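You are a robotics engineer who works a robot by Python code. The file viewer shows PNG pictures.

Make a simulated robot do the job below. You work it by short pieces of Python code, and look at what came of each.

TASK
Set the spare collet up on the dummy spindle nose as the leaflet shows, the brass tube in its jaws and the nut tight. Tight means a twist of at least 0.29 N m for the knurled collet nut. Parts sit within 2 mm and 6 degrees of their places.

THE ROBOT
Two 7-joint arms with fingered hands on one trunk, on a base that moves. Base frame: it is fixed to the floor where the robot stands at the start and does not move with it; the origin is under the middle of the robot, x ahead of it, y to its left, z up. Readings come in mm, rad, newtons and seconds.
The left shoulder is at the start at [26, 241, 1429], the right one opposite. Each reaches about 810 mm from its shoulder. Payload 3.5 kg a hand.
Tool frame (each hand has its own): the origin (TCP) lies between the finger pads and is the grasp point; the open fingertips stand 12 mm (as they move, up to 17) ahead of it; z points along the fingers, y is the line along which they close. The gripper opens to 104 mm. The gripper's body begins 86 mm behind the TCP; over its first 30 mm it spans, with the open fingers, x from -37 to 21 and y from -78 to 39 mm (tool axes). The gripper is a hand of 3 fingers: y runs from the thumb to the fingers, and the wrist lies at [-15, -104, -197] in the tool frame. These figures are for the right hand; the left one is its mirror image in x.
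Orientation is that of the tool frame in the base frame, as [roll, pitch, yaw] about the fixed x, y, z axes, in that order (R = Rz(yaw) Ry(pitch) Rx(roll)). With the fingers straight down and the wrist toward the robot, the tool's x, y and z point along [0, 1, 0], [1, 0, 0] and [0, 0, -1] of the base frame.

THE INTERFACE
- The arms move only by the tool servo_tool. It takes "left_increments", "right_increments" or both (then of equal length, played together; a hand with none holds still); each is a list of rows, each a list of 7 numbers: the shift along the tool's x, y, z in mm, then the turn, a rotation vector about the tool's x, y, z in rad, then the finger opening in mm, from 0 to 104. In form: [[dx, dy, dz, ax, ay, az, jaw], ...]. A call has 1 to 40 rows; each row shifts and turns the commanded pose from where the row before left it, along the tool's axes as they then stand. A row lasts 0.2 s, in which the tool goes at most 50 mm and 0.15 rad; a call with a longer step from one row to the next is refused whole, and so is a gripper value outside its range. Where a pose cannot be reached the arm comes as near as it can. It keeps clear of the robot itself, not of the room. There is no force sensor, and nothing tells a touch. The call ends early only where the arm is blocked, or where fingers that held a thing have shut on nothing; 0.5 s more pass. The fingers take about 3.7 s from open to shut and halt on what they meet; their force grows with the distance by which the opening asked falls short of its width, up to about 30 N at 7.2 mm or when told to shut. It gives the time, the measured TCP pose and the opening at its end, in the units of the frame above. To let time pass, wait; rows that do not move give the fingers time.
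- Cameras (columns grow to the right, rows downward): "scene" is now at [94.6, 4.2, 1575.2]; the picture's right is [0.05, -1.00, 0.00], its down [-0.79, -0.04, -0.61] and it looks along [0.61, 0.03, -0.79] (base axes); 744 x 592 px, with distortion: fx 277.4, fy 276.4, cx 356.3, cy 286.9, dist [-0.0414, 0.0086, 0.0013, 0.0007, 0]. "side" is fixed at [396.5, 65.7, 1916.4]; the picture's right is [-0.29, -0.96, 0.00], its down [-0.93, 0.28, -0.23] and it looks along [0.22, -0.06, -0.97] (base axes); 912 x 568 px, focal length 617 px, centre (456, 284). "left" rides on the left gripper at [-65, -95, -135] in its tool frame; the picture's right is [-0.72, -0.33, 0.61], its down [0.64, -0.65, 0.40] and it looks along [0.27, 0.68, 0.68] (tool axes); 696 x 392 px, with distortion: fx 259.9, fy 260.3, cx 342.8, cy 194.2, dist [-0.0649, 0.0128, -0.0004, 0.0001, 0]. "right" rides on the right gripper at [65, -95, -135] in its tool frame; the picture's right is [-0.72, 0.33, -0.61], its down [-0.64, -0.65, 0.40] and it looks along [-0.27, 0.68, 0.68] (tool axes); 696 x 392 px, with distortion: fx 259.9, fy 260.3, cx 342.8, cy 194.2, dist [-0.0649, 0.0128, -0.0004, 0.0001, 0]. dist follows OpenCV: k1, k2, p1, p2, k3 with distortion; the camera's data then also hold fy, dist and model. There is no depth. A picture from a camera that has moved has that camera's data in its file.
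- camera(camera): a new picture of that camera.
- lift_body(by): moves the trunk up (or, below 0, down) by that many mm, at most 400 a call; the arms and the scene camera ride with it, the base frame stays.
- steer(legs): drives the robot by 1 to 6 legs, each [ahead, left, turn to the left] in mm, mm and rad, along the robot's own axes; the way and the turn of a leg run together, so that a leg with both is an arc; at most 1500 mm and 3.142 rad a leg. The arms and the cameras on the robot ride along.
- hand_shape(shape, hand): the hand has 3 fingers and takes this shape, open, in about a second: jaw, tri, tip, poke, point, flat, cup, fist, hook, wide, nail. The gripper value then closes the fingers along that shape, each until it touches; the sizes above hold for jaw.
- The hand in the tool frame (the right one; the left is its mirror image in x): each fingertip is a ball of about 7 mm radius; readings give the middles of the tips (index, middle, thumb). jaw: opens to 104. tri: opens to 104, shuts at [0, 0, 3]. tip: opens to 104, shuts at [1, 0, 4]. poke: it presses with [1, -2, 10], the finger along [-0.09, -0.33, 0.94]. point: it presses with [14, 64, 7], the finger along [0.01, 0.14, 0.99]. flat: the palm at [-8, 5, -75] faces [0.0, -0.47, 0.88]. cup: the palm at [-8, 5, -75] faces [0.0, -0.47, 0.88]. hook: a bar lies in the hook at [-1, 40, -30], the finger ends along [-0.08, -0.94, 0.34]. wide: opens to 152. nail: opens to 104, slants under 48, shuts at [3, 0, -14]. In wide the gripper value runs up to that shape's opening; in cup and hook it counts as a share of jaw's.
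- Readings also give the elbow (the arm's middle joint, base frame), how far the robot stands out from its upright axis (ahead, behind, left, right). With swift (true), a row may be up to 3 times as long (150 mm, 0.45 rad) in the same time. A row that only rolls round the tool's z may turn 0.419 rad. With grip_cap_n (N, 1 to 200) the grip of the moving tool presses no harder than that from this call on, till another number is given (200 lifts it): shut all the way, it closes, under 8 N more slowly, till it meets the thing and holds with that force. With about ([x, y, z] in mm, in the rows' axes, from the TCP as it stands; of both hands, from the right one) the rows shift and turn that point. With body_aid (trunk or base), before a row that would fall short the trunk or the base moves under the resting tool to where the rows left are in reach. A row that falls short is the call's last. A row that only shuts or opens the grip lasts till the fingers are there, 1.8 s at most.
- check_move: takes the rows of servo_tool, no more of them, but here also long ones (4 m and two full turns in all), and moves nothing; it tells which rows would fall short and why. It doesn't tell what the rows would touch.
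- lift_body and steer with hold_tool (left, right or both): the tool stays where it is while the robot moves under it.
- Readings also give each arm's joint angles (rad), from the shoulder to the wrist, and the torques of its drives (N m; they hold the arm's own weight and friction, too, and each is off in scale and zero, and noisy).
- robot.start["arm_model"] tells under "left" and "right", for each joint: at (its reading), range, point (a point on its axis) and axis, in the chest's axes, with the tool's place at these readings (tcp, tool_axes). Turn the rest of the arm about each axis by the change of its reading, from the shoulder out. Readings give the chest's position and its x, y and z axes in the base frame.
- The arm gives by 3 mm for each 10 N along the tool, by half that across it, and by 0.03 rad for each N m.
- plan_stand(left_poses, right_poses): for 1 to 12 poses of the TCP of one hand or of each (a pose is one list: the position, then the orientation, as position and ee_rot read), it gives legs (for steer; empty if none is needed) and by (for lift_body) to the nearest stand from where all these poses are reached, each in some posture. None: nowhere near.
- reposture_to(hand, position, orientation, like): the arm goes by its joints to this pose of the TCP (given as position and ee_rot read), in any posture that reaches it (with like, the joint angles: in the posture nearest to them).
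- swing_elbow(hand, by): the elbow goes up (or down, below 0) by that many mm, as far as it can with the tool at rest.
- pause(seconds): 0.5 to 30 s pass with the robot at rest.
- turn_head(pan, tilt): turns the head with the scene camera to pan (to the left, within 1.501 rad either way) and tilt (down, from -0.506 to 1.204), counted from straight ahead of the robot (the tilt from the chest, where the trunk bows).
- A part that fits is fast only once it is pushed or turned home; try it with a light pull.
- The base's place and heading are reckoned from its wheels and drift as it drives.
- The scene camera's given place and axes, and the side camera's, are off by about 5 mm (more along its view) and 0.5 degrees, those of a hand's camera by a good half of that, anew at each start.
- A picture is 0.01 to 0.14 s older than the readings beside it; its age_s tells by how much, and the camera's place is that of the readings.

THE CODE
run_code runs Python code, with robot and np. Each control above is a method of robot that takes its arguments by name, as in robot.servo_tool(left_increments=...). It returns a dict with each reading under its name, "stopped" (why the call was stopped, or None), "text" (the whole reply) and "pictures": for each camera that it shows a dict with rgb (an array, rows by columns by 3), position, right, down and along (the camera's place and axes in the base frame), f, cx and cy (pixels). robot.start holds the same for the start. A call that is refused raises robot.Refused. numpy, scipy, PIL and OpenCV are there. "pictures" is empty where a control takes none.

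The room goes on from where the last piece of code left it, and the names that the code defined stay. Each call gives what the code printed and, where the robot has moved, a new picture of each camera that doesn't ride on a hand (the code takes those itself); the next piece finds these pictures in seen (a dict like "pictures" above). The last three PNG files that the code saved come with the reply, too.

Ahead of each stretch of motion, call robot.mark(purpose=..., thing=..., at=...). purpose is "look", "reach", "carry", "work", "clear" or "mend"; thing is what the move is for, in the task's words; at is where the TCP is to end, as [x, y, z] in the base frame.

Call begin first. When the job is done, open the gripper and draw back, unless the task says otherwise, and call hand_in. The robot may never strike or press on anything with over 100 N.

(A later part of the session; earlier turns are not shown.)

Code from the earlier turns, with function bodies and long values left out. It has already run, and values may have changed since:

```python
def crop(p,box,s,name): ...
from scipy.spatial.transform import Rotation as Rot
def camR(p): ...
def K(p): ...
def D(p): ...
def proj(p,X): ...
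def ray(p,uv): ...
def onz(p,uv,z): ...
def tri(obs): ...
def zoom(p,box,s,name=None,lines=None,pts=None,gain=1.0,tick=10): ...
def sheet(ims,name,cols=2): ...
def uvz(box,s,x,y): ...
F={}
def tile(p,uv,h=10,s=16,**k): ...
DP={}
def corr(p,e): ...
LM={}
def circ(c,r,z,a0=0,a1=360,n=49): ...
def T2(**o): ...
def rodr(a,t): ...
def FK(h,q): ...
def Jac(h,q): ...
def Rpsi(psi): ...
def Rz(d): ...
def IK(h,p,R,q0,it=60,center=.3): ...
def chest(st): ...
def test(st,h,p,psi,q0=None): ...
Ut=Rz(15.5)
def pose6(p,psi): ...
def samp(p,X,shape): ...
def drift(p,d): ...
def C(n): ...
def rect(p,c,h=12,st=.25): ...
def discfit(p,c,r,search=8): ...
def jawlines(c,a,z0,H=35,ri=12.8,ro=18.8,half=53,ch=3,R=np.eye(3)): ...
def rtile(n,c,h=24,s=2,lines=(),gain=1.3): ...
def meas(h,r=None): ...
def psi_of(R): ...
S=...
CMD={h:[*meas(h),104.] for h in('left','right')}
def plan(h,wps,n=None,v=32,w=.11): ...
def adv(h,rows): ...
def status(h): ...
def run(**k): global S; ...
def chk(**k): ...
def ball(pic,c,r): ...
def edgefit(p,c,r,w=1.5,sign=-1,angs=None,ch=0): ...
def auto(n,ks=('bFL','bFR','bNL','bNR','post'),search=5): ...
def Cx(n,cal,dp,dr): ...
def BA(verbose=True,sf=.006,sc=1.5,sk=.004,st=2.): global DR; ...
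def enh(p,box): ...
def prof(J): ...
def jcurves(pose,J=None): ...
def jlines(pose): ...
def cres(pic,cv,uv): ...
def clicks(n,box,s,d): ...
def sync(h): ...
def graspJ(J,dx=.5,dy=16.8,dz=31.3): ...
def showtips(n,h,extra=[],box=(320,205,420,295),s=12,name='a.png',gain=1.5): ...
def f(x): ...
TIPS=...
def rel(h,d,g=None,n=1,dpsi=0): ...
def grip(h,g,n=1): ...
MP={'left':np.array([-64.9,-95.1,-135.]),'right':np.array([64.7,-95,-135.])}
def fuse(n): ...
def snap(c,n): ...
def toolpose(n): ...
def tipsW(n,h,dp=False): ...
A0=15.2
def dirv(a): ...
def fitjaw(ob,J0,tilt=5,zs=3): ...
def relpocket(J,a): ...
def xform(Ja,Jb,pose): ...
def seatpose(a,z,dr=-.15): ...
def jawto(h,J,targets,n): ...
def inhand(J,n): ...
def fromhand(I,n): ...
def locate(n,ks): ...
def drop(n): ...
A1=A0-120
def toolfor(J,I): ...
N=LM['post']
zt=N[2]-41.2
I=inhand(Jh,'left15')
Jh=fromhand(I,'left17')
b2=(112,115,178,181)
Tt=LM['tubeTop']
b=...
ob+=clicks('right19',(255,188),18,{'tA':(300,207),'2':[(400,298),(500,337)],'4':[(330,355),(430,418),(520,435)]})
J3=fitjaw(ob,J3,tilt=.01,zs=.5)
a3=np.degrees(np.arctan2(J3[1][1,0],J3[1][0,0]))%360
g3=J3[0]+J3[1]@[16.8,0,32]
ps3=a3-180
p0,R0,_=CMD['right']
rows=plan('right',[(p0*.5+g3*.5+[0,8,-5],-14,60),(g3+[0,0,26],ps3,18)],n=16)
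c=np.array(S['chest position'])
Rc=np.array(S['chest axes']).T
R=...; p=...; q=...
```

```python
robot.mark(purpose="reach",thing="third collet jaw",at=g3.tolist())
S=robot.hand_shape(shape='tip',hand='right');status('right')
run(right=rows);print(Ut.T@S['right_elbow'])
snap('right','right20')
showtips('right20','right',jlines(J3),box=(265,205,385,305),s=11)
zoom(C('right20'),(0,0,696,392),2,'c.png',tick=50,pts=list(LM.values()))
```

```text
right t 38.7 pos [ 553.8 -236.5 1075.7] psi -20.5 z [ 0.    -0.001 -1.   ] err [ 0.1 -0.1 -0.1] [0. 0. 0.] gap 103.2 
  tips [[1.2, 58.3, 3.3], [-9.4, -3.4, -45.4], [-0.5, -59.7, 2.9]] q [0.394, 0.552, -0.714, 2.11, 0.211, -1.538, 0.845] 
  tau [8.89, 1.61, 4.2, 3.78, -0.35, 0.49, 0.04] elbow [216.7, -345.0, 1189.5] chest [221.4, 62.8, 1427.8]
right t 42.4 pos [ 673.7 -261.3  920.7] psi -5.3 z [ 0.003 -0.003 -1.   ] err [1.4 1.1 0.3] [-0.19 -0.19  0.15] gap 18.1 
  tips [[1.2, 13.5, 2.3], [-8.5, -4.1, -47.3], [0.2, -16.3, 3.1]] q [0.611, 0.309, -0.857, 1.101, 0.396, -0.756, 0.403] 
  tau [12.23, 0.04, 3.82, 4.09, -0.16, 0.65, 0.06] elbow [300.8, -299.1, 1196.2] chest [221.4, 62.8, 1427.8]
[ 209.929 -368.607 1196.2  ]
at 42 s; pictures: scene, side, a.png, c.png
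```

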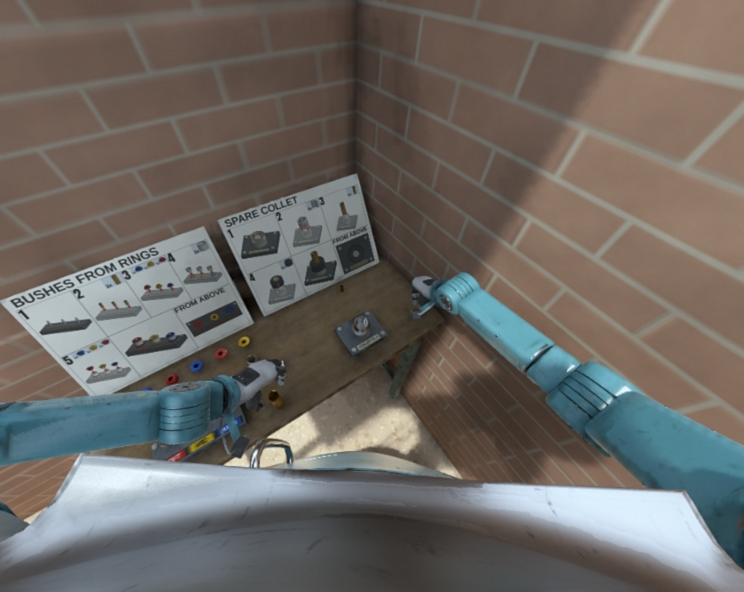

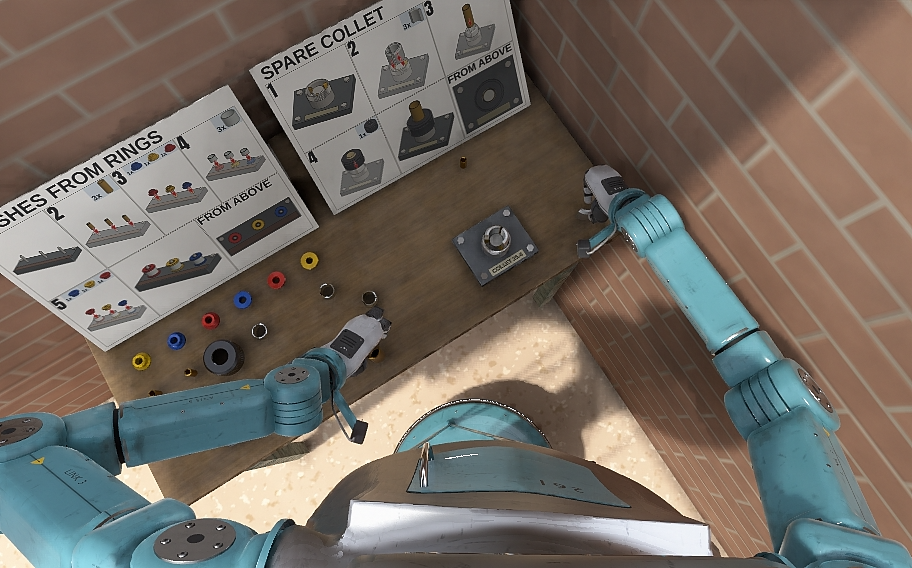

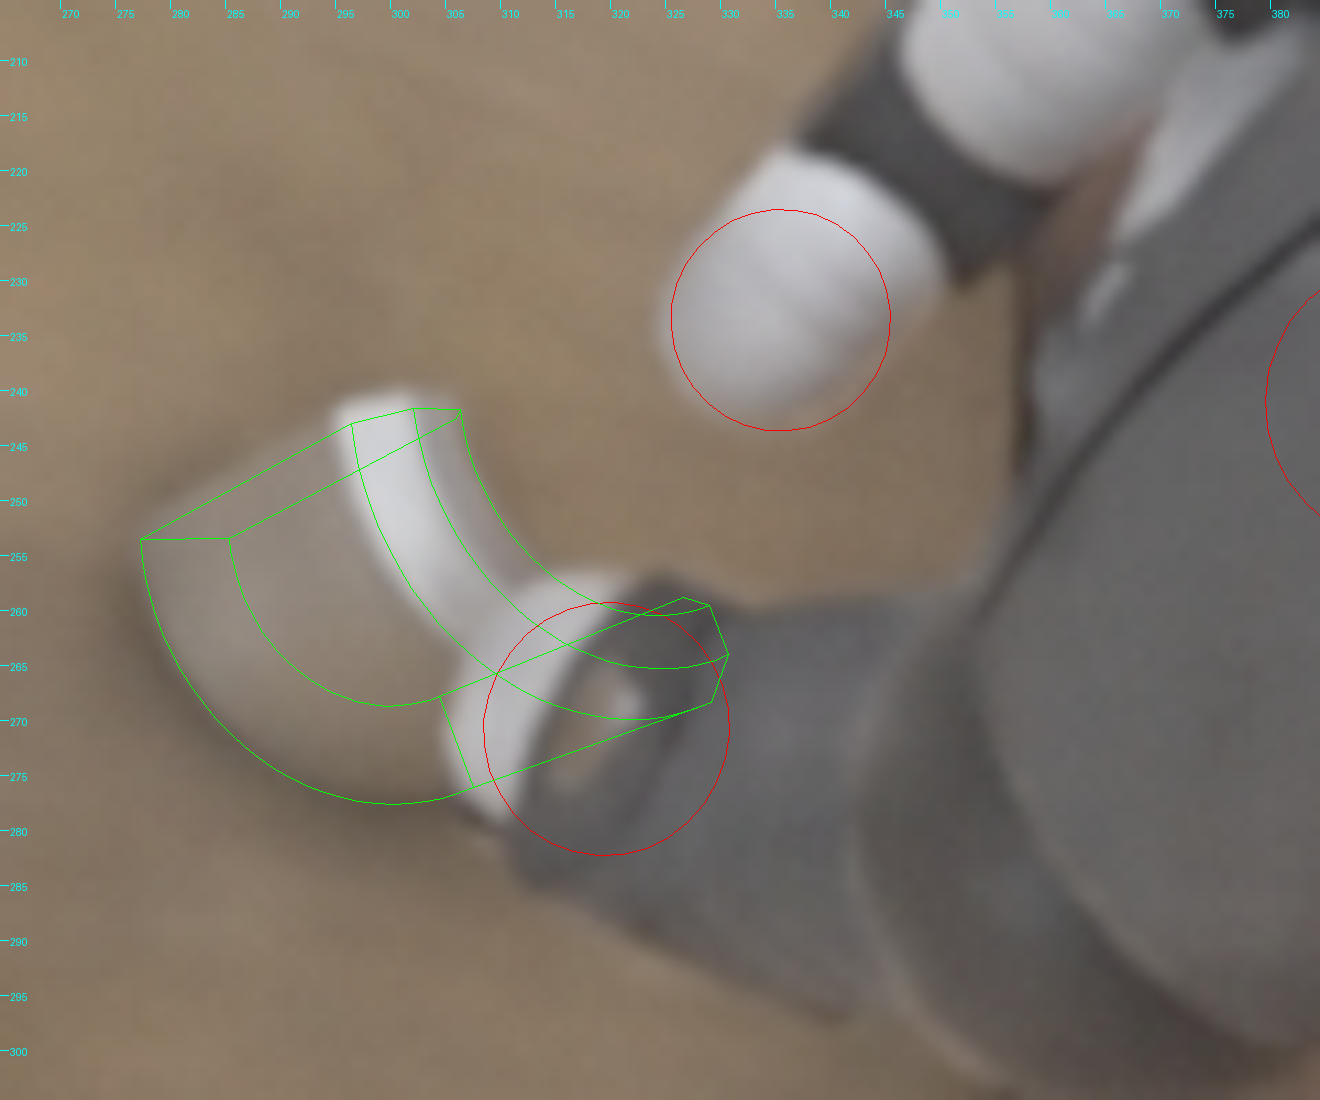

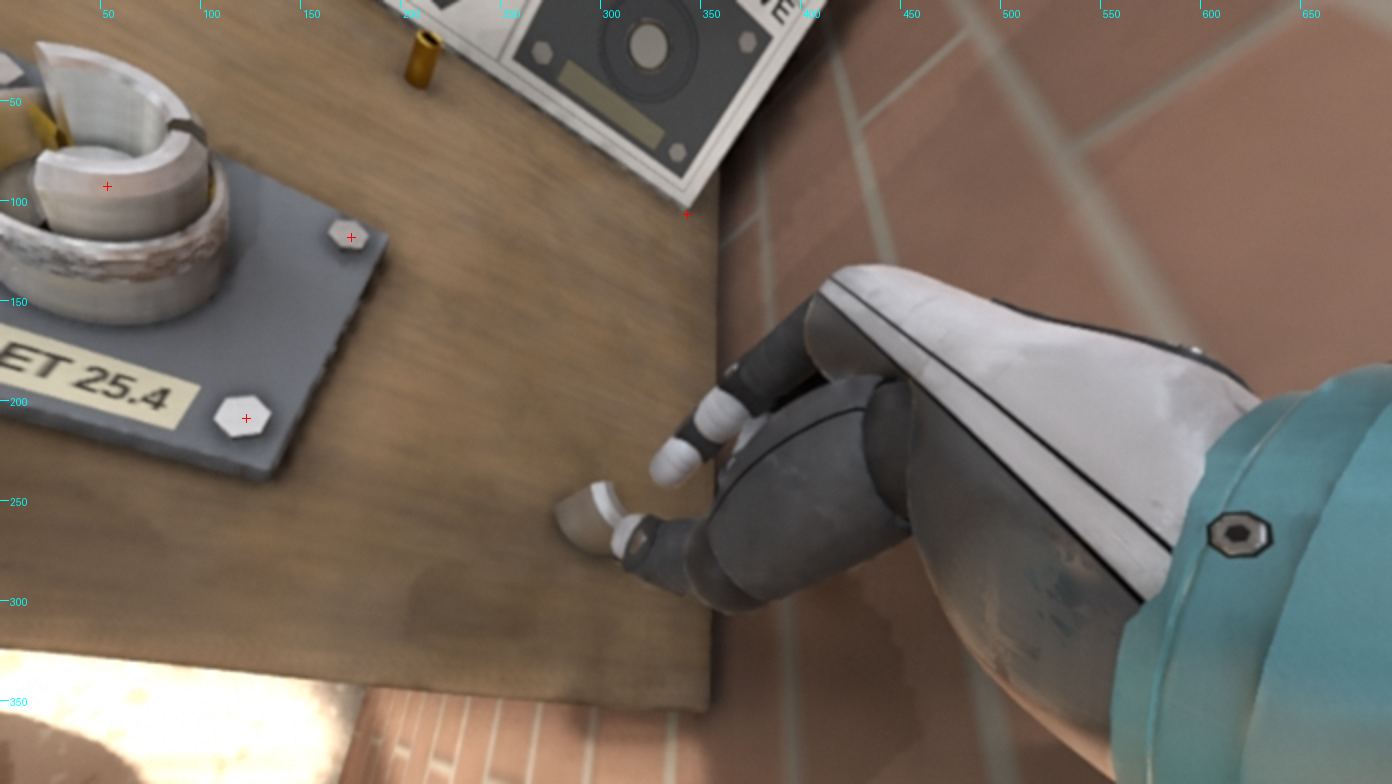

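```python
for n in('left8','left16','left17','left18','right16','right17'):
    for k in F: F[k].pop(n,None)
auto('right20',('bFR','bNR'));F['lfBR']['right20']=(343.3,105.2)
c,r_=edgefit(C('left19'),LM['tubeTop'],10.8,sign=1);print(c-LM['tubeTop'],r_);F['tubeTop']['left19']=proj(C('left19'),c)[0];auto('left19',('bFL',))
TIPS+=[('right20','right',0,uvz((265,205),11,767,308))]
BA(False);N=LM['post'];zt=N[2]-41.2
ob=clicks('right20',(265,205),11,{'4A':(333,408),'3A':(400,392),'2A':(452,395),'5A':(128,525),'oA':[(230,462)],'4':[(358,510),(395,580),(440,632)],'3':[(420,480)],'2':[(475,490),(520,555)],'5':[(140,610),(200,710),(300,783),(400,800)]})
J3=fitjaw(ob,J3,tilt=.01,zs=.5);a3=np.degrees(np.arctan2(J3[1][1,0],J3[1][0,0]))%360;print(J3[0],a3)
p,R=toolpose('left6')
print('DIP',R.T@(T2(left6=(352,223.5),right6=(36,136.7))[0]-p),'PIP',R.T@(T2(left6=(325,196),right6=(41.8,117.7))[0]-p))
p,R=toolpose('left4')
print('DIP',R.T@(T2(left4=(346,203.5),right4=uvz((0,70),8,470,457))[0]-p),'PIP',R.T@(T2(left4=(320.5,176),right4=uvz((0,70),8,520,310))[0]-p))
showtips('right20','right',jlines(J3),box=(265,205,385,305),s=9)
```

```text
right20 bFR [174.  116.6] [0.48 1.57] r 6.09
right20 bNR [121.1 207.4] [0.3  1.36] r 6.09
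[0.155 1.639 0.   ] 10.958145572916843
left19 bFL [340.3 116.6] [0.05 0.4 ] r 6.02
chi2 82.17952636768788 213 drift [-4.316 -3.908 -0.002]
scene [-1.576 -0.863  0.586] [ 0.187  0.1   -0.075] [-0.001 -0.41   0.619 -0.   ] sd [2.2 2.2 3.5] [0.2  0.21 0.1 ] [0.004 1.076 1.002 0.004]
right [ 1.475 -0.789  3.265] [0.046 0.049 0.094] [-0.    -0.424  0.644 -0.   ] sd [0.8 0.7 1.1] [0.14 0.14 0.09] [0.003 0.811 0.717 0.002]
left [-1.154 -1.386  8.729] [-0.034  0.049 -0.032] [ 0.    -0.272 -0.304 -0.001] sd [0.5 0.4 0.7] [0.1  0.12 0.07] [0.002 0.601 0.51  0.001]
side [-1.704  0.309 -1.885] [-0.223 -0.046 -0.07 ] [-0.002  0.003 -0.683 -0.   ] sd [2.6 2.7 4.3] [0.18 0.17 0.11] [0.004 1.389 1.375 0.   ]
post [667.4 -91.3 903.3] sd [0.3 0.3 0.8] maxres 0.36
tubeTop [540.5 160.  929.6] sd [0.5 0.4 0.9] maxres 0.28
lfBL [806.6 169.2 862.8] sd [1.  0.7 1.3] maxres 0.60
tips [array([1. , 0.3]), array([-1.6,  0.2]), array([ 1.5, -1. ]), array([0.6, 0.1]), array([-0. , -0.9]), array([ 0.8, -0.8]), array([-0.1, -0.5]), array([0.3, 0.1]), array([ 0.8, -0.5])]
fit [-1.09 -0.19 -0.01 -0.    0.   -2.18] sd [0.26 0.26 0.47 0.01 0.01 0.71] rms px 0.18
[ 687.951 -264.175  862.423] 172.36025166934436
DIP [-12.387   7.054 -10.391] PIP [-15.231  14.573 -35.85 ]
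DIP [-13.963  25.071  -7.927] PIP [-17.481  31.634 -34.698]
at 42 s; pictures: a.png
```

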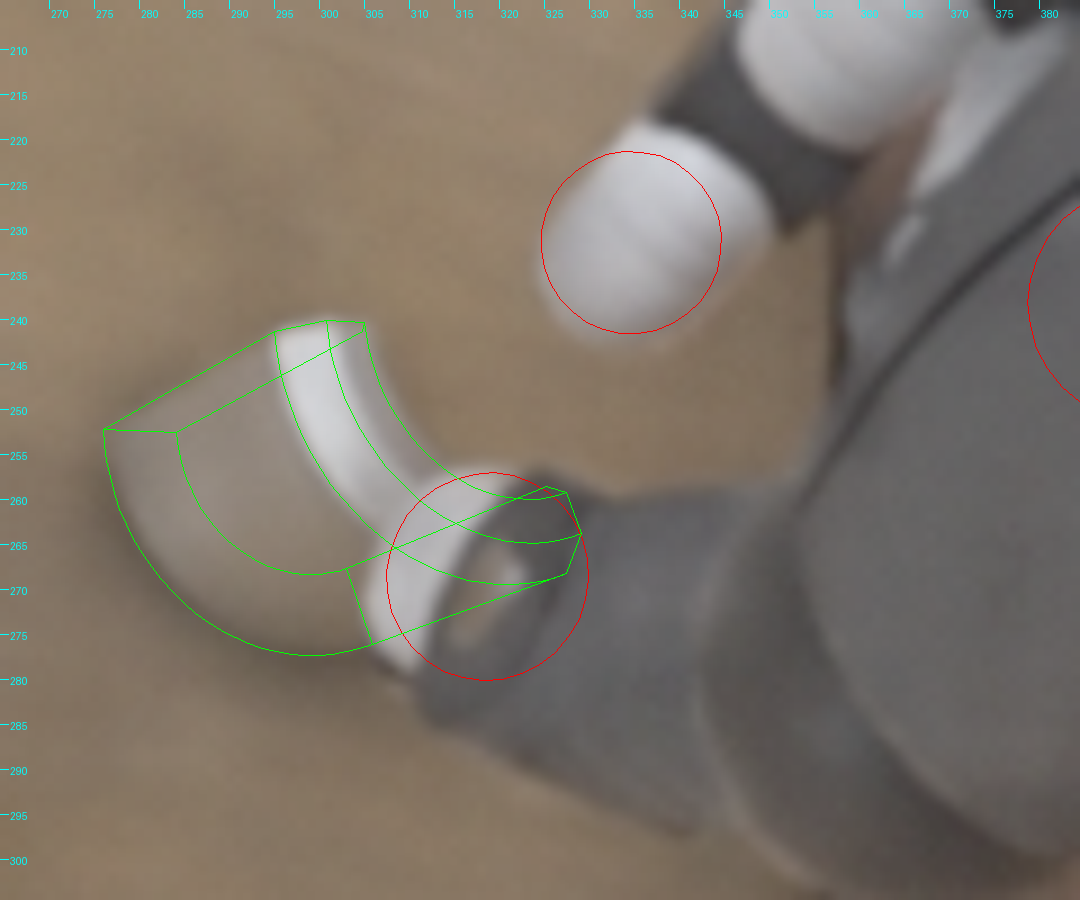

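```python
ps3=a3-180;g3=J3[0]+J3[1]@[16.2,0,31]-.8*Rpsi(ps3)[:,0];print(g3,ps3)
def goto(h,n_,targets,n=None):
    "targets in true frame; offset from the pose seen in picture n_"
    cur=toolpose(n_);return plan(h,[(*xform(cur,(np.array(p,float),Rpsi(R) if np.isscalar(R) else R),CMD[h]),g) for p,R,g in targets],n=n)
run(right=goto('right','right20',[(g3+[0,0,17],ps3,18),(g3,ps3,18)],4))
snap('right','right21')
showtips('right21','right',jlines(J3),box=(275,205,375,295),s=11);print((toolpose('right21')[0]-g3)@J3[1]);print((tipsW('right21','right')-J3[0])@J3[1])
```

```text
[ 671.788 -262.814  893.423] -7.639748330655635
right t 43.5 pos [ 670.4 -261.6  892.5] psi -7.8 z [-0.004  0.    -1.   ] err [ 0.   1.8 -0.7] [-0.17  0.03 -0.04] gap 18.7 
  tips [[-0.1, 15.2, 4.1], [-8.5, -4.1, -47.3], [0.4, -16.7, 2.4]] q [0.606, 0.253, -0.85, 0.967, 0.356, -0.675, 0.426] 
  tau [12.73, -0.69, 3.18, 3.92, -0.12, 0.67, 0.03] elbow [305.6, -283.1, 1191.3] chest [221.5, 62.8, 1427.8]
[ 1.166 -1.059 -1.021]
[[ 2.182 -0.14  25.821]
 [21.296  8.232 77.295]
 [34.074 -0.68  27.642]]
at 44 s; pictures: scene, side, a.png
```

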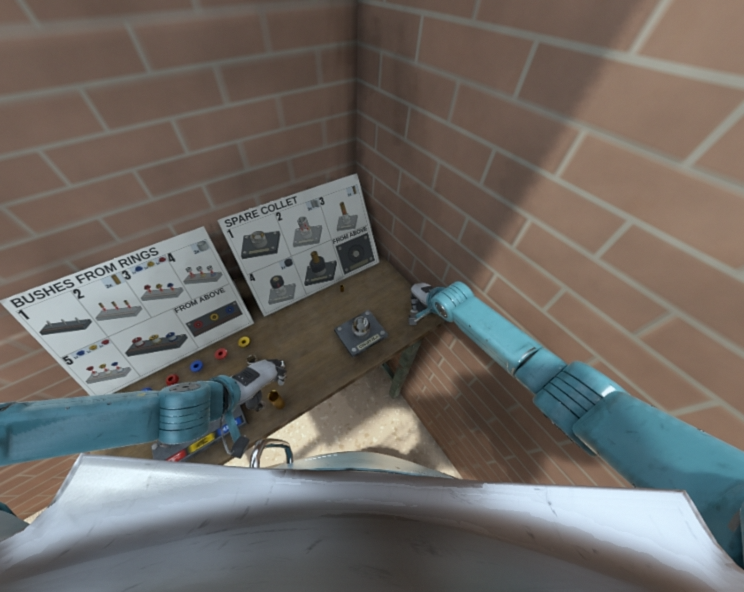

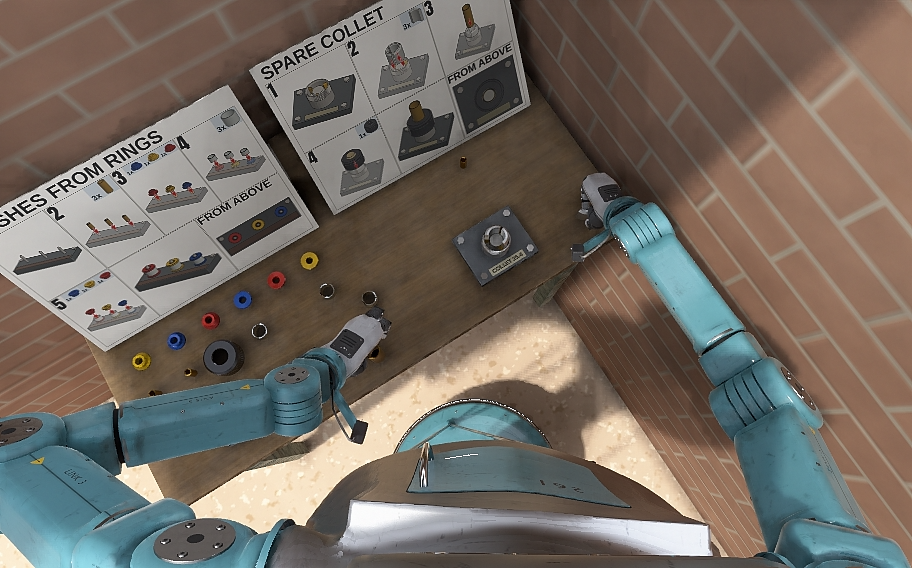

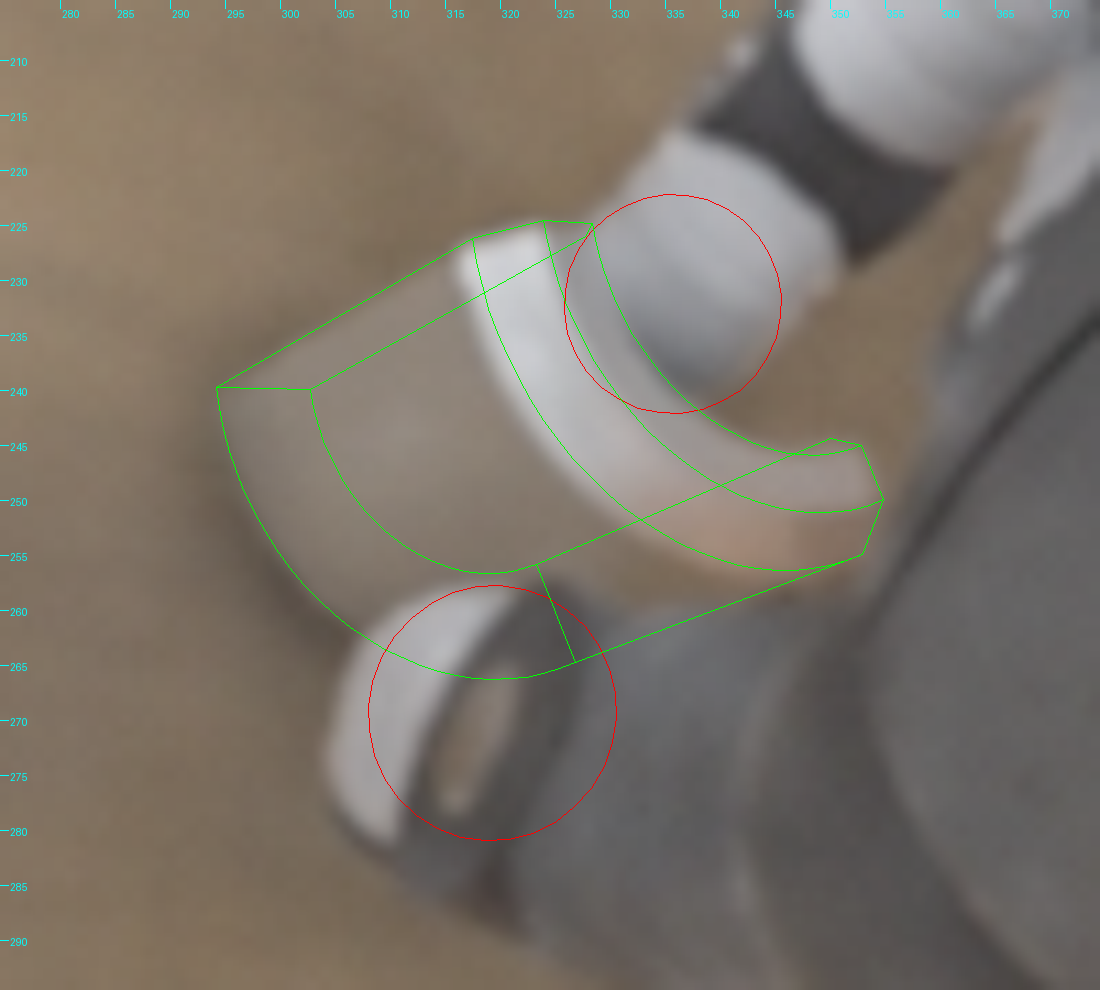

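```python
run(right=grip('right',0),grip_cap_n=7)
snap('right','right22')
b=(285,213,365,283);sheet([zoom(enh(C('right22'),b),b,15,tick=5)],'a.png',1)
```

```text
right t 45.0 pos [ 670.7 -261.3  892.5] psi -7.8 z [-0.002  0.    -1.   ] err [ 0.3  2.1 -0.7] [-0.19 -0.08 -0.04] gap 3.7 
  tips [[0.9, 9.8, 4.5], [-8.7, -3.5, -51.1], [0.1, -9.8, 3.3]] q [0.606, 0.251, -0.85, 0.965, 0.354, -0.674, 0.426] 
  tau [12.19, 0.15, 3.35, 4.01, -0.08, 0.49, 0.04] elbow [305.6, -284.2, 1190.6] chest [221.3, 62.9, 1427.8]
at 45 s; pictures: scene, side, a.png
```

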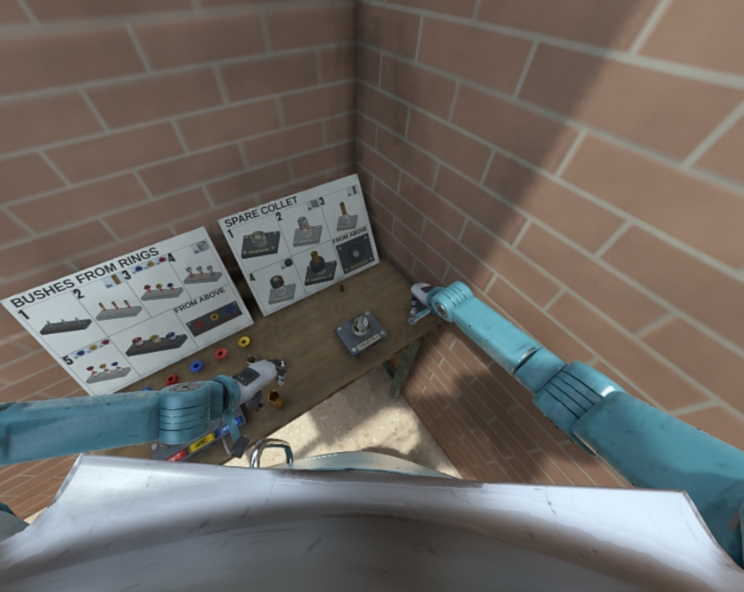

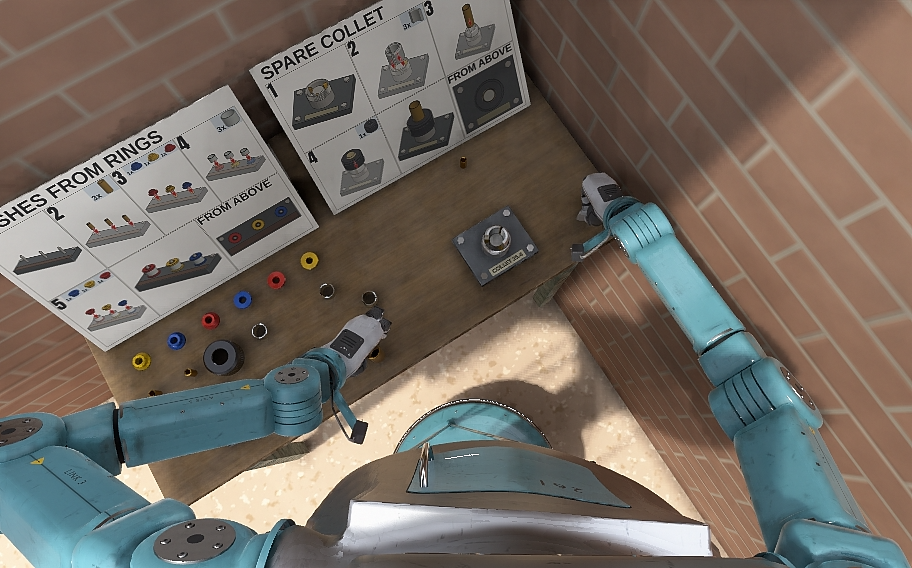

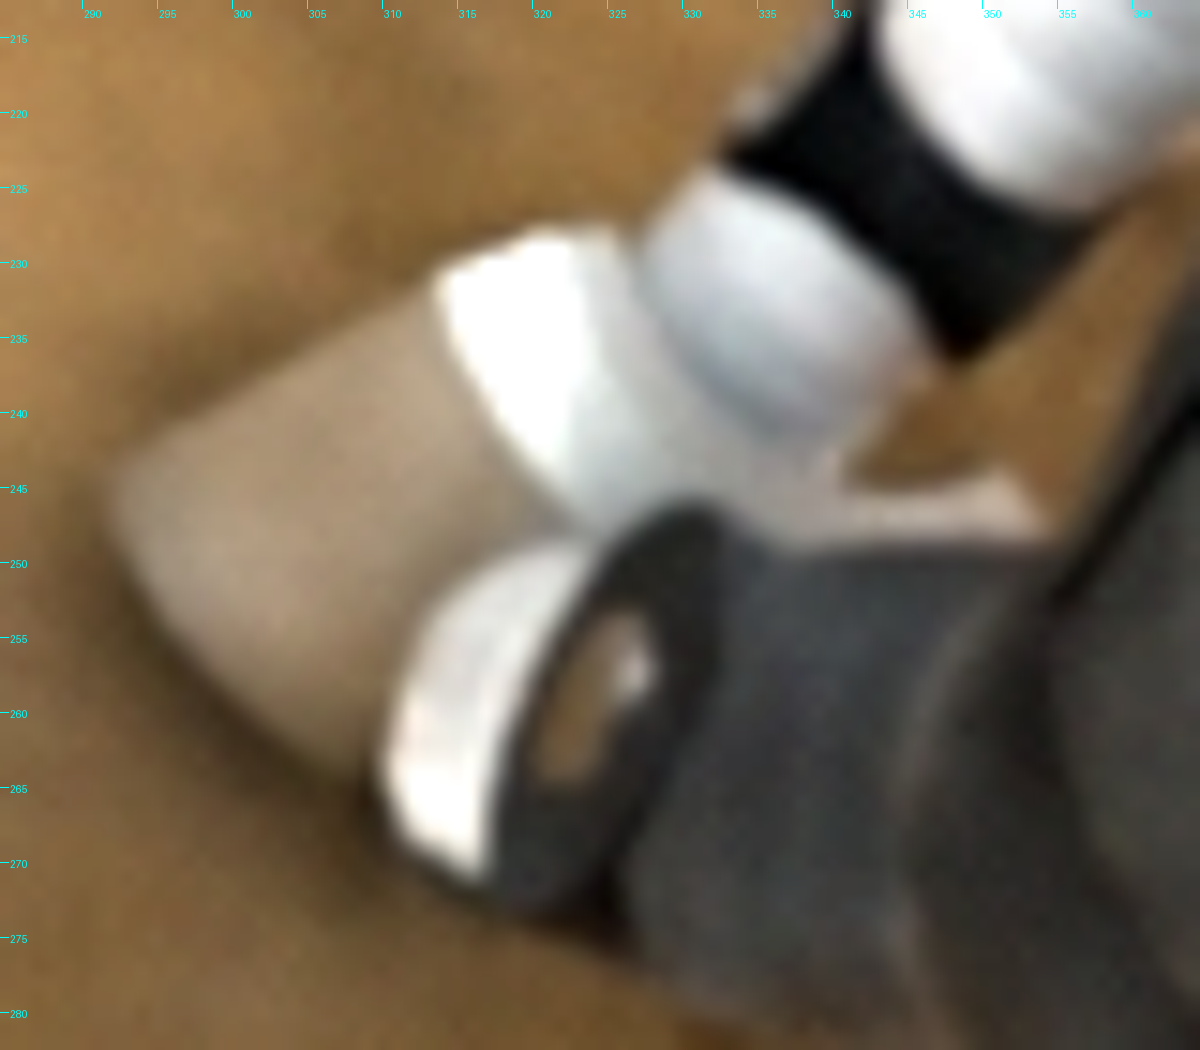

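```python
ob=clicks('right22',(285,213),15,{'4A':(428,275),'3A':(545,228),'2A':(612,225),'5A':(92,478),'oA':[(200,412),(330,335)],'4':[(455,370),(505,455),(560,515)],'2':[(640,315),(710,410),(860,485),(940,487)],'2B':(1012,468),'5':[(125,570),(190,665),(270,735),(350,778)]})
Jh=fitjaw(ob,J3,tilt=2,zs=.5);I=inhand(Jh,'right22');print(I[0])
A2=A0+120
tp,tR=toolfor(seatpose(A2,69),I);print(tp,psi_of(tR),tR[:,2])
CMD['right'][0]=CMD['right'][0]+[.4,1.2,-.2]
p0,R0,_=CMD['right']
rows=plan('right',[(p0+[0,0,28],R0,0),(p0*.82+tp*.18+[0,0,58],-14,0),(p0*.3+tp*.7+[0,0,34],psi_of(tR)+8,0),(tp,tR,0)],n=17)
print(np.abs(np.array(rows)).max(0));chk(right=rows)
print('cam',tp+tR@MP['right'],'wrist',tp+tR@[-15,-104,-197])
```

```text
fit [-1.48  3.53  0.53  0.7   0.19  9.68] sd [0.34 0.41 0.65 0.53 0.37 0.66] rms px 0.51
[ 2.722 15.263 29.424]
[656.279 -80.887 960.612] -54.5470187365486 [ 0.006  0.012 -1.   ]
[14.747 12.287 17.216  0.002  0.004  0.085  0.   ]
every row is in reach
right fingertips at the last pose, as now bent (base frame): [[662.0, -88.0, 955.0], [646.0, -85.0, 1011.0], [650.0, -73.0, 957.0]]
cam [ 653.118   32.345 1097.011] wrist [ 582.625   -7.314 1158.127]
at 45 s; pictures: scene, side
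```

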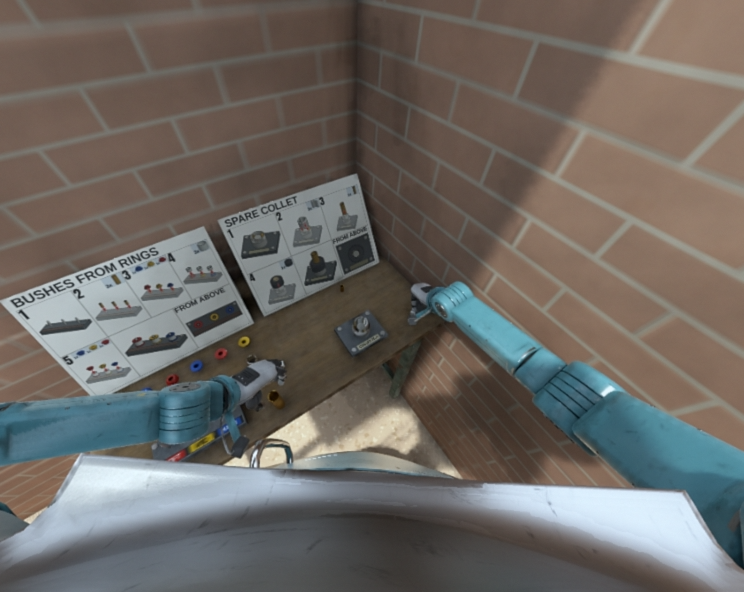

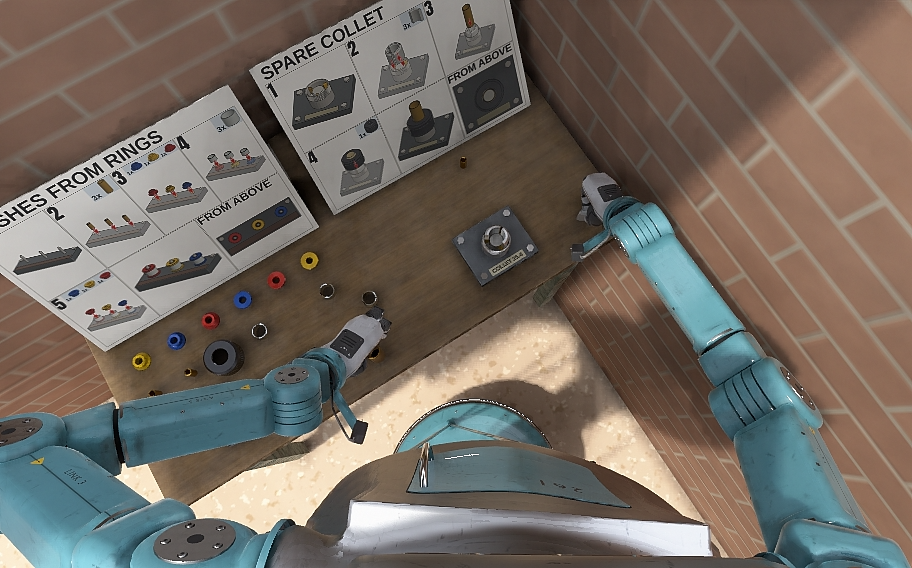

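```python
robot.mark(purpose="carry",thing="third collet jaw into the spindle nose",at=(tp-[0,0,41]).tolist())
run(right=rows)
snap('right','right23');snap('left','left23');snap('side','side23')
Jh=fromhand(I,'right23');relpocket(Jh,A2)
b=(255,200,365,290);zoom(enh(C('right23'),b),b,12,'a.png',tick=5,lines=jlines(Jh))
zoom(C('right23'),(0,0,696,392),2,'c.png',tick=50,pts=list(LM.values()))
b2=(305,30,385,100);sheet([zoom(enh(C('left23'),b2),b2,10,lines=jlines(Jh)),zoom(enh(C('left23'),b2),b2,10)],'b.png')
```

```text
right t 48.9 pos [654.1 -80.7 959.2] psi -54.2 z [ 0.006  0.009 -1.   ] err [-2.2  0.2 -1.4] [-0.21 -0.02  0.36] gap 6.3 
  tips [[0.9, 9.8, 4.5], [-8.5, -2.5, -59.5], [0.5, -8.8, 2.3]] q [0.656, -0.152, -1.127, 1.061, -0.133, -1.534, 1.653] 
  tau [11.5, -5.05, 2.8, 4.04, -0.52, 0.13, 0.02] elbow [356.1, -164.7, 1201.7] chest [221.3, 64.2, 1430.0]
bottom mid (rad,tan,z) [17.91  1.48 67.64] top mid [ 18.02   1.4  102.64] rot [0.1 0.2 0.3]
at 49 s; pictures: scene, side, a.png, c.png, b.png
```

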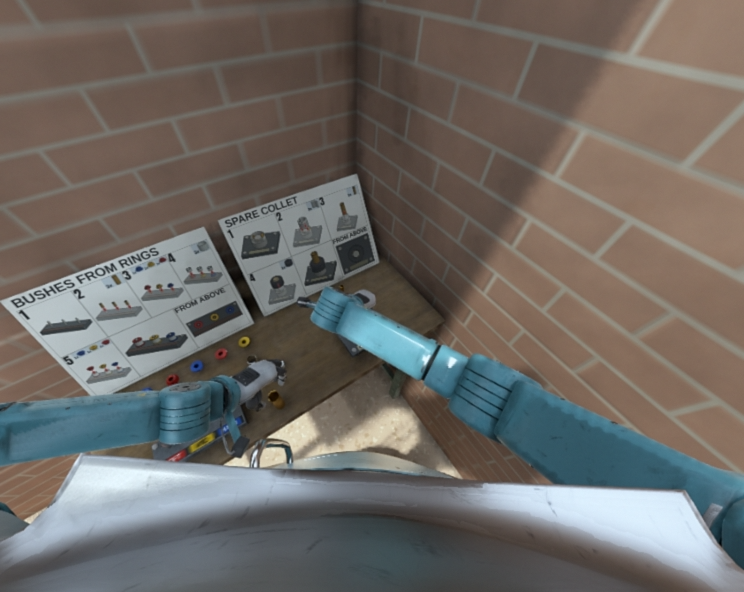

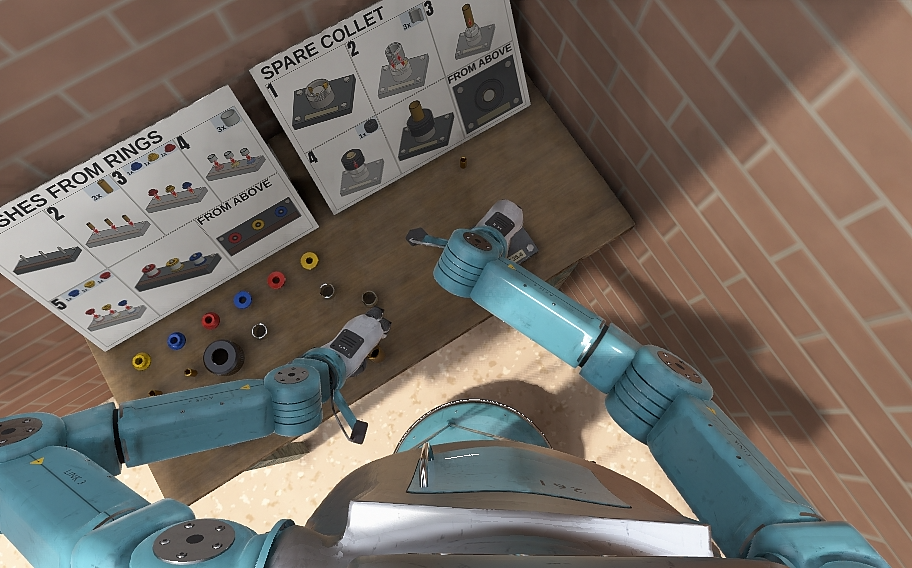

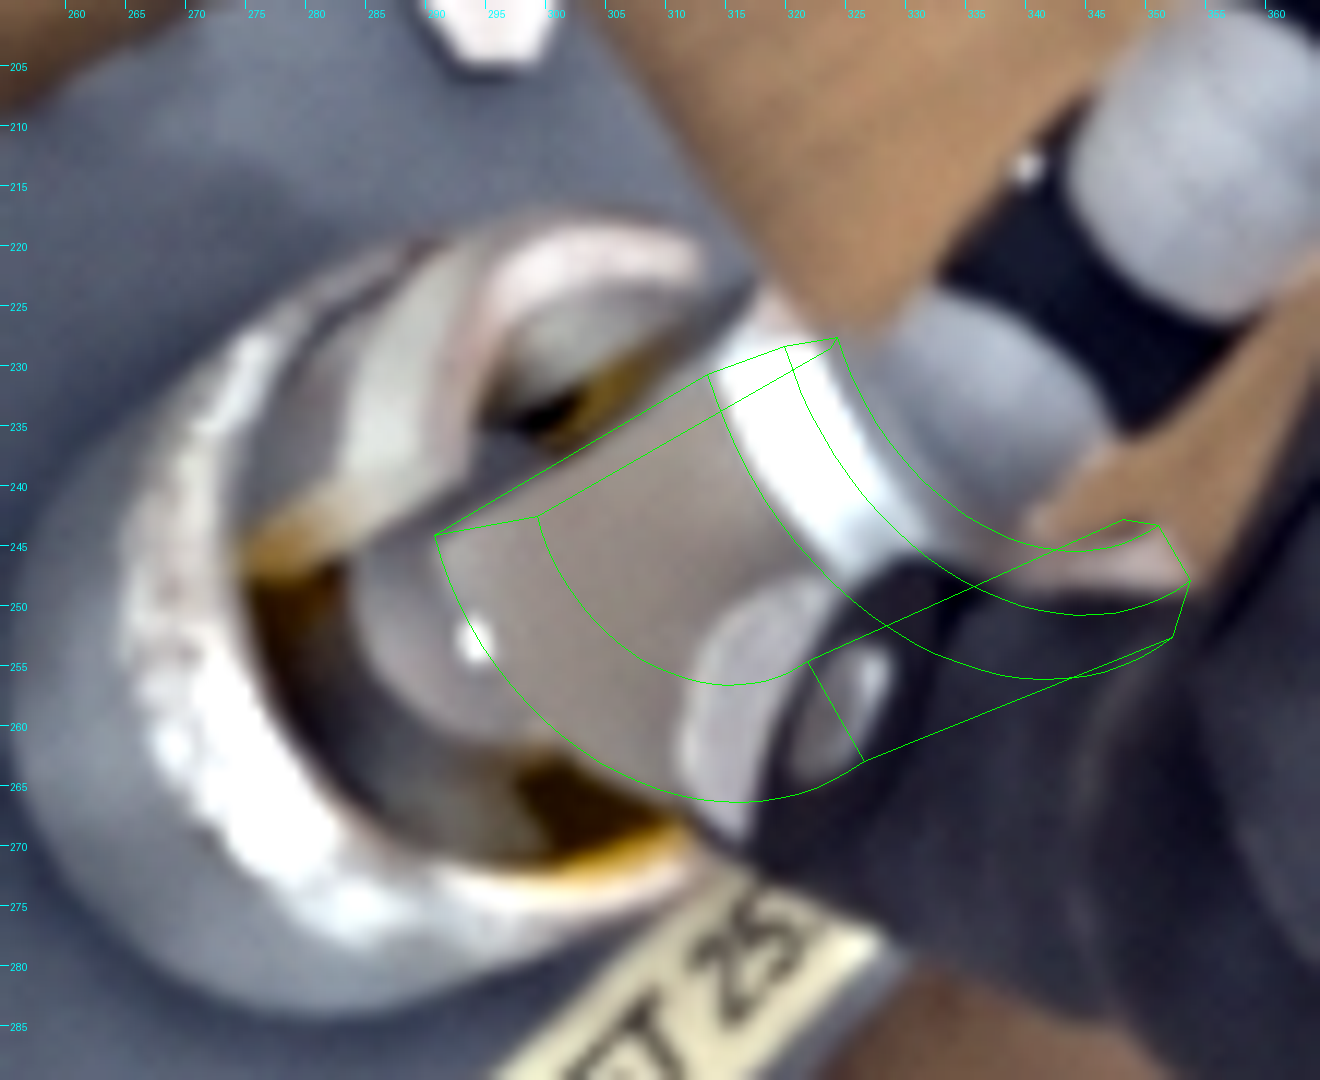

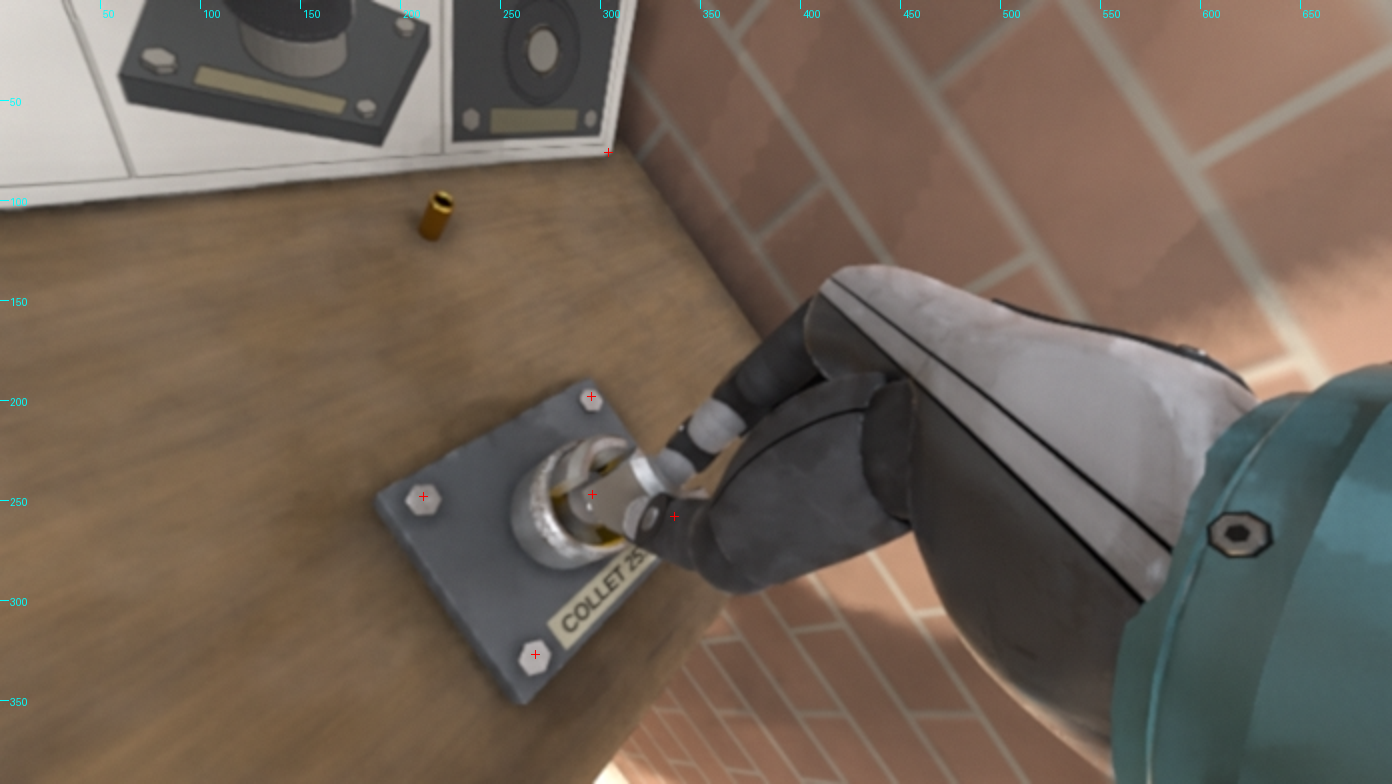

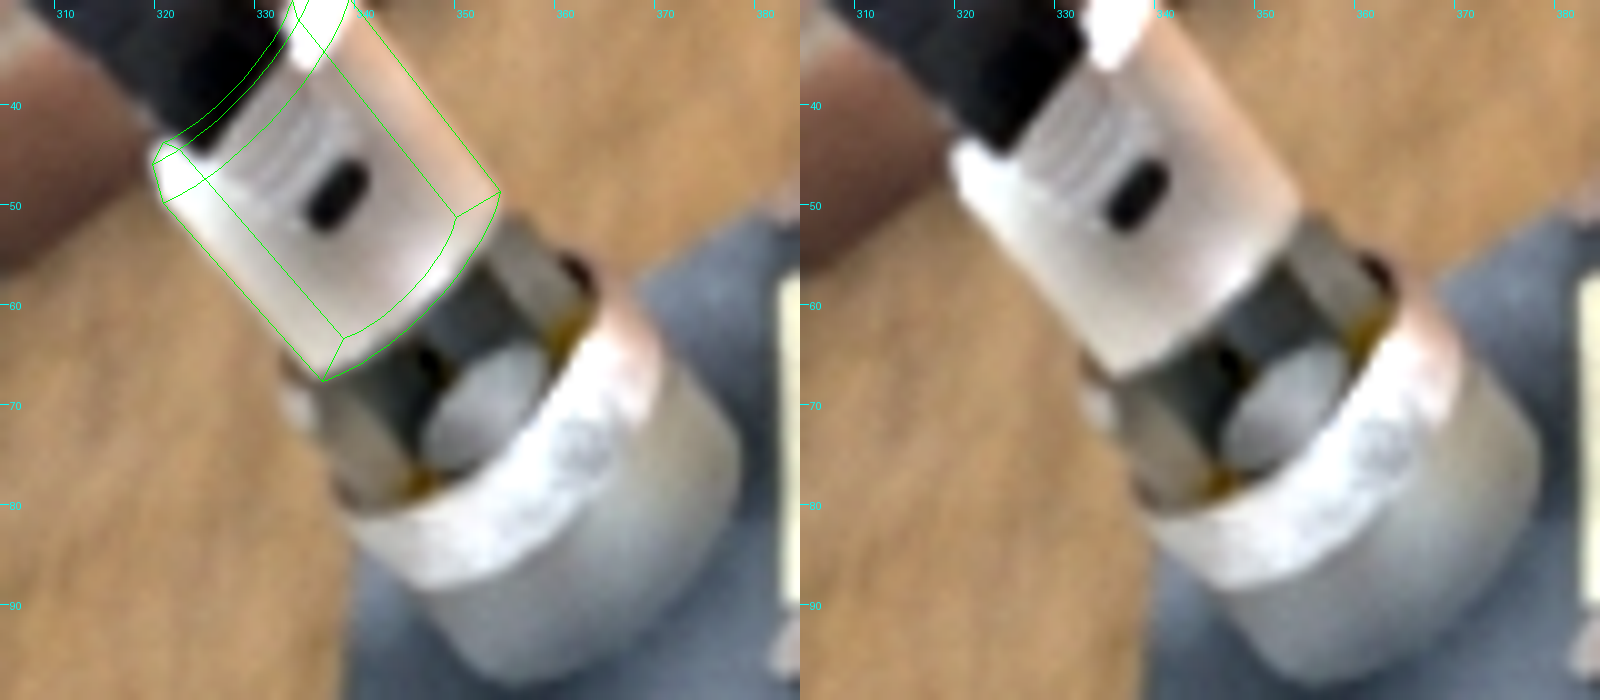

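```python
auto('right23',('bFL','bFR','bNL'));auto('left23',('bFL','bNL'),search=2)
BA(False);N=LM['post'];zt=N[2]-41.2;print(DP['right23'],DP['left23'])
ob=clicks('right23',(255,200),12,{'4A':(710,372),'oA':[(500,498),(600,440)],'4':[(735,445),(775,510),(825,570)],'2':[(870,400),(1080,552),(1120,545)],'2B':(1163,530),'5':[(470,640),(580,755),(650,793)]})
ob2=clicks('left23',(305,30),10,{'4A':(160,203),'3A':(150,158),'oA':[(215,265),(280,340)],'5A':(318,380),'5':[(380,350),(440,300),(480,252)],'5B':(505,197),'oB':[(470,150),(400,55)]})
Jh0=fromhand(I,'right23');relpocket(Jh0,A2)
Jh=fitjaw(ob+ob2,Jh0,zs=1);relpocket(Jh,A2)
NL=[(circ(N,24.5,zt+14),(255,0,0)),(circ(N,21.9,zt+46.5),(255,0,0))]
b=(255,200,365,290);zoom(enh(C('right23'),b),b,10,'a.png',tick=5,lines=jlines(Jh)+NL)
b2=(305,15,390,105);zoom(enh(C('left23'),b2),b2,10,'b.png',lines=jlines(Jh)+NL)
```

```text
right23 bFL [211.5 249.4] [-1.09  0.53] r 6.09
right23 bFR [295.3 199.5] [-1.35  0.85] r 6.09
right23 bNL [267.1 328.3] [-0.79  0.56] r 6.11
left23 bFL [340.2 116.6] [ 0.12 -0.27] r 6.02
left23 bNL [385.7  93.3] [0.33 0.24] r 6.03
chi2 88.97086782345949 223 drift [-4.202 -4.049 -0.002]
scene [-1.635 -0.984  0.925] [ 0.178  0.089 -0.107] [-0.    -0.396  0.592 -0.   ] sd [2.2 2.2 3.5] [0.2  0.21 0.1 ] [0.004 1.076 1.001 0.004]
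right [ 1.397 -1.411  3.273] [0.036 0.053 0.019] [ 0.    -0.319  0.607  0.   ] sd [0.7 0.6 1. ] [0.13 0.13 0.07] [0.003 0.771 0.702 0.002]
left [-1.201 -1.362  8.806] [-0.032  0.037 -0.058] [ 0.001 -0.377 -0.416 -0.001] sd [0.5 0.4 0.7] [0.1  0.12 0.06] [0.002 0.586 0.497 0.001]
side [-1.884  0.223 -1.587] [-0.236 -0.051 -0.106] [-0.002  0.    -0.689 -0.   ] sd [2.5 2.7 4.3] [0.18 0.17 0.11] [0.004 1.389 1.375 0.   ]
post [667.4 -91.1 903.3] sd [0.3 0.2 0.7] maxres 0.34
tubeTop [540.5 159.9 929.5] sd [0.5 0.3 0.9] maxres 0.29
lfBL [806.4 169.2 862.7] sd [1.  0.7 1.2] maxres 0.60
tips [array([1. , 0.2]), array([-1.6,  0.1]), array([ 1.5, -1.1]), array([0.6, 0. ]), array([-0., -1.]), array([ 0.8, -1. ]), array([-0. , -0.3]), array([0.4, 0.2]), array([1. , 0.3])]
[ 0.077 -0.347  0.024  0.001  0.     0.   ] [ 0.055 -0.055 -0.057  0.     0.    -0.   ]
bottom mid (rad,tan,z) [17.32  1.45 67.84] top mid [ 17.46   1.38 102.84] rot [0.1 0.2 0.3]
fit [ 0.14 -0.27 -1.04 -0.53 -1.18 -0.81] sd [0.28 0.27 0.27 0.46 0.38 0.64] rms px 0.27
bottom mid (rad,tan,z) [17.03  1.31 67.14] top mid [ 16.45   1.56 102.14] rot [-0.4 -1.  -0.5]
at 49 s; pictures: a.png, b.png
```

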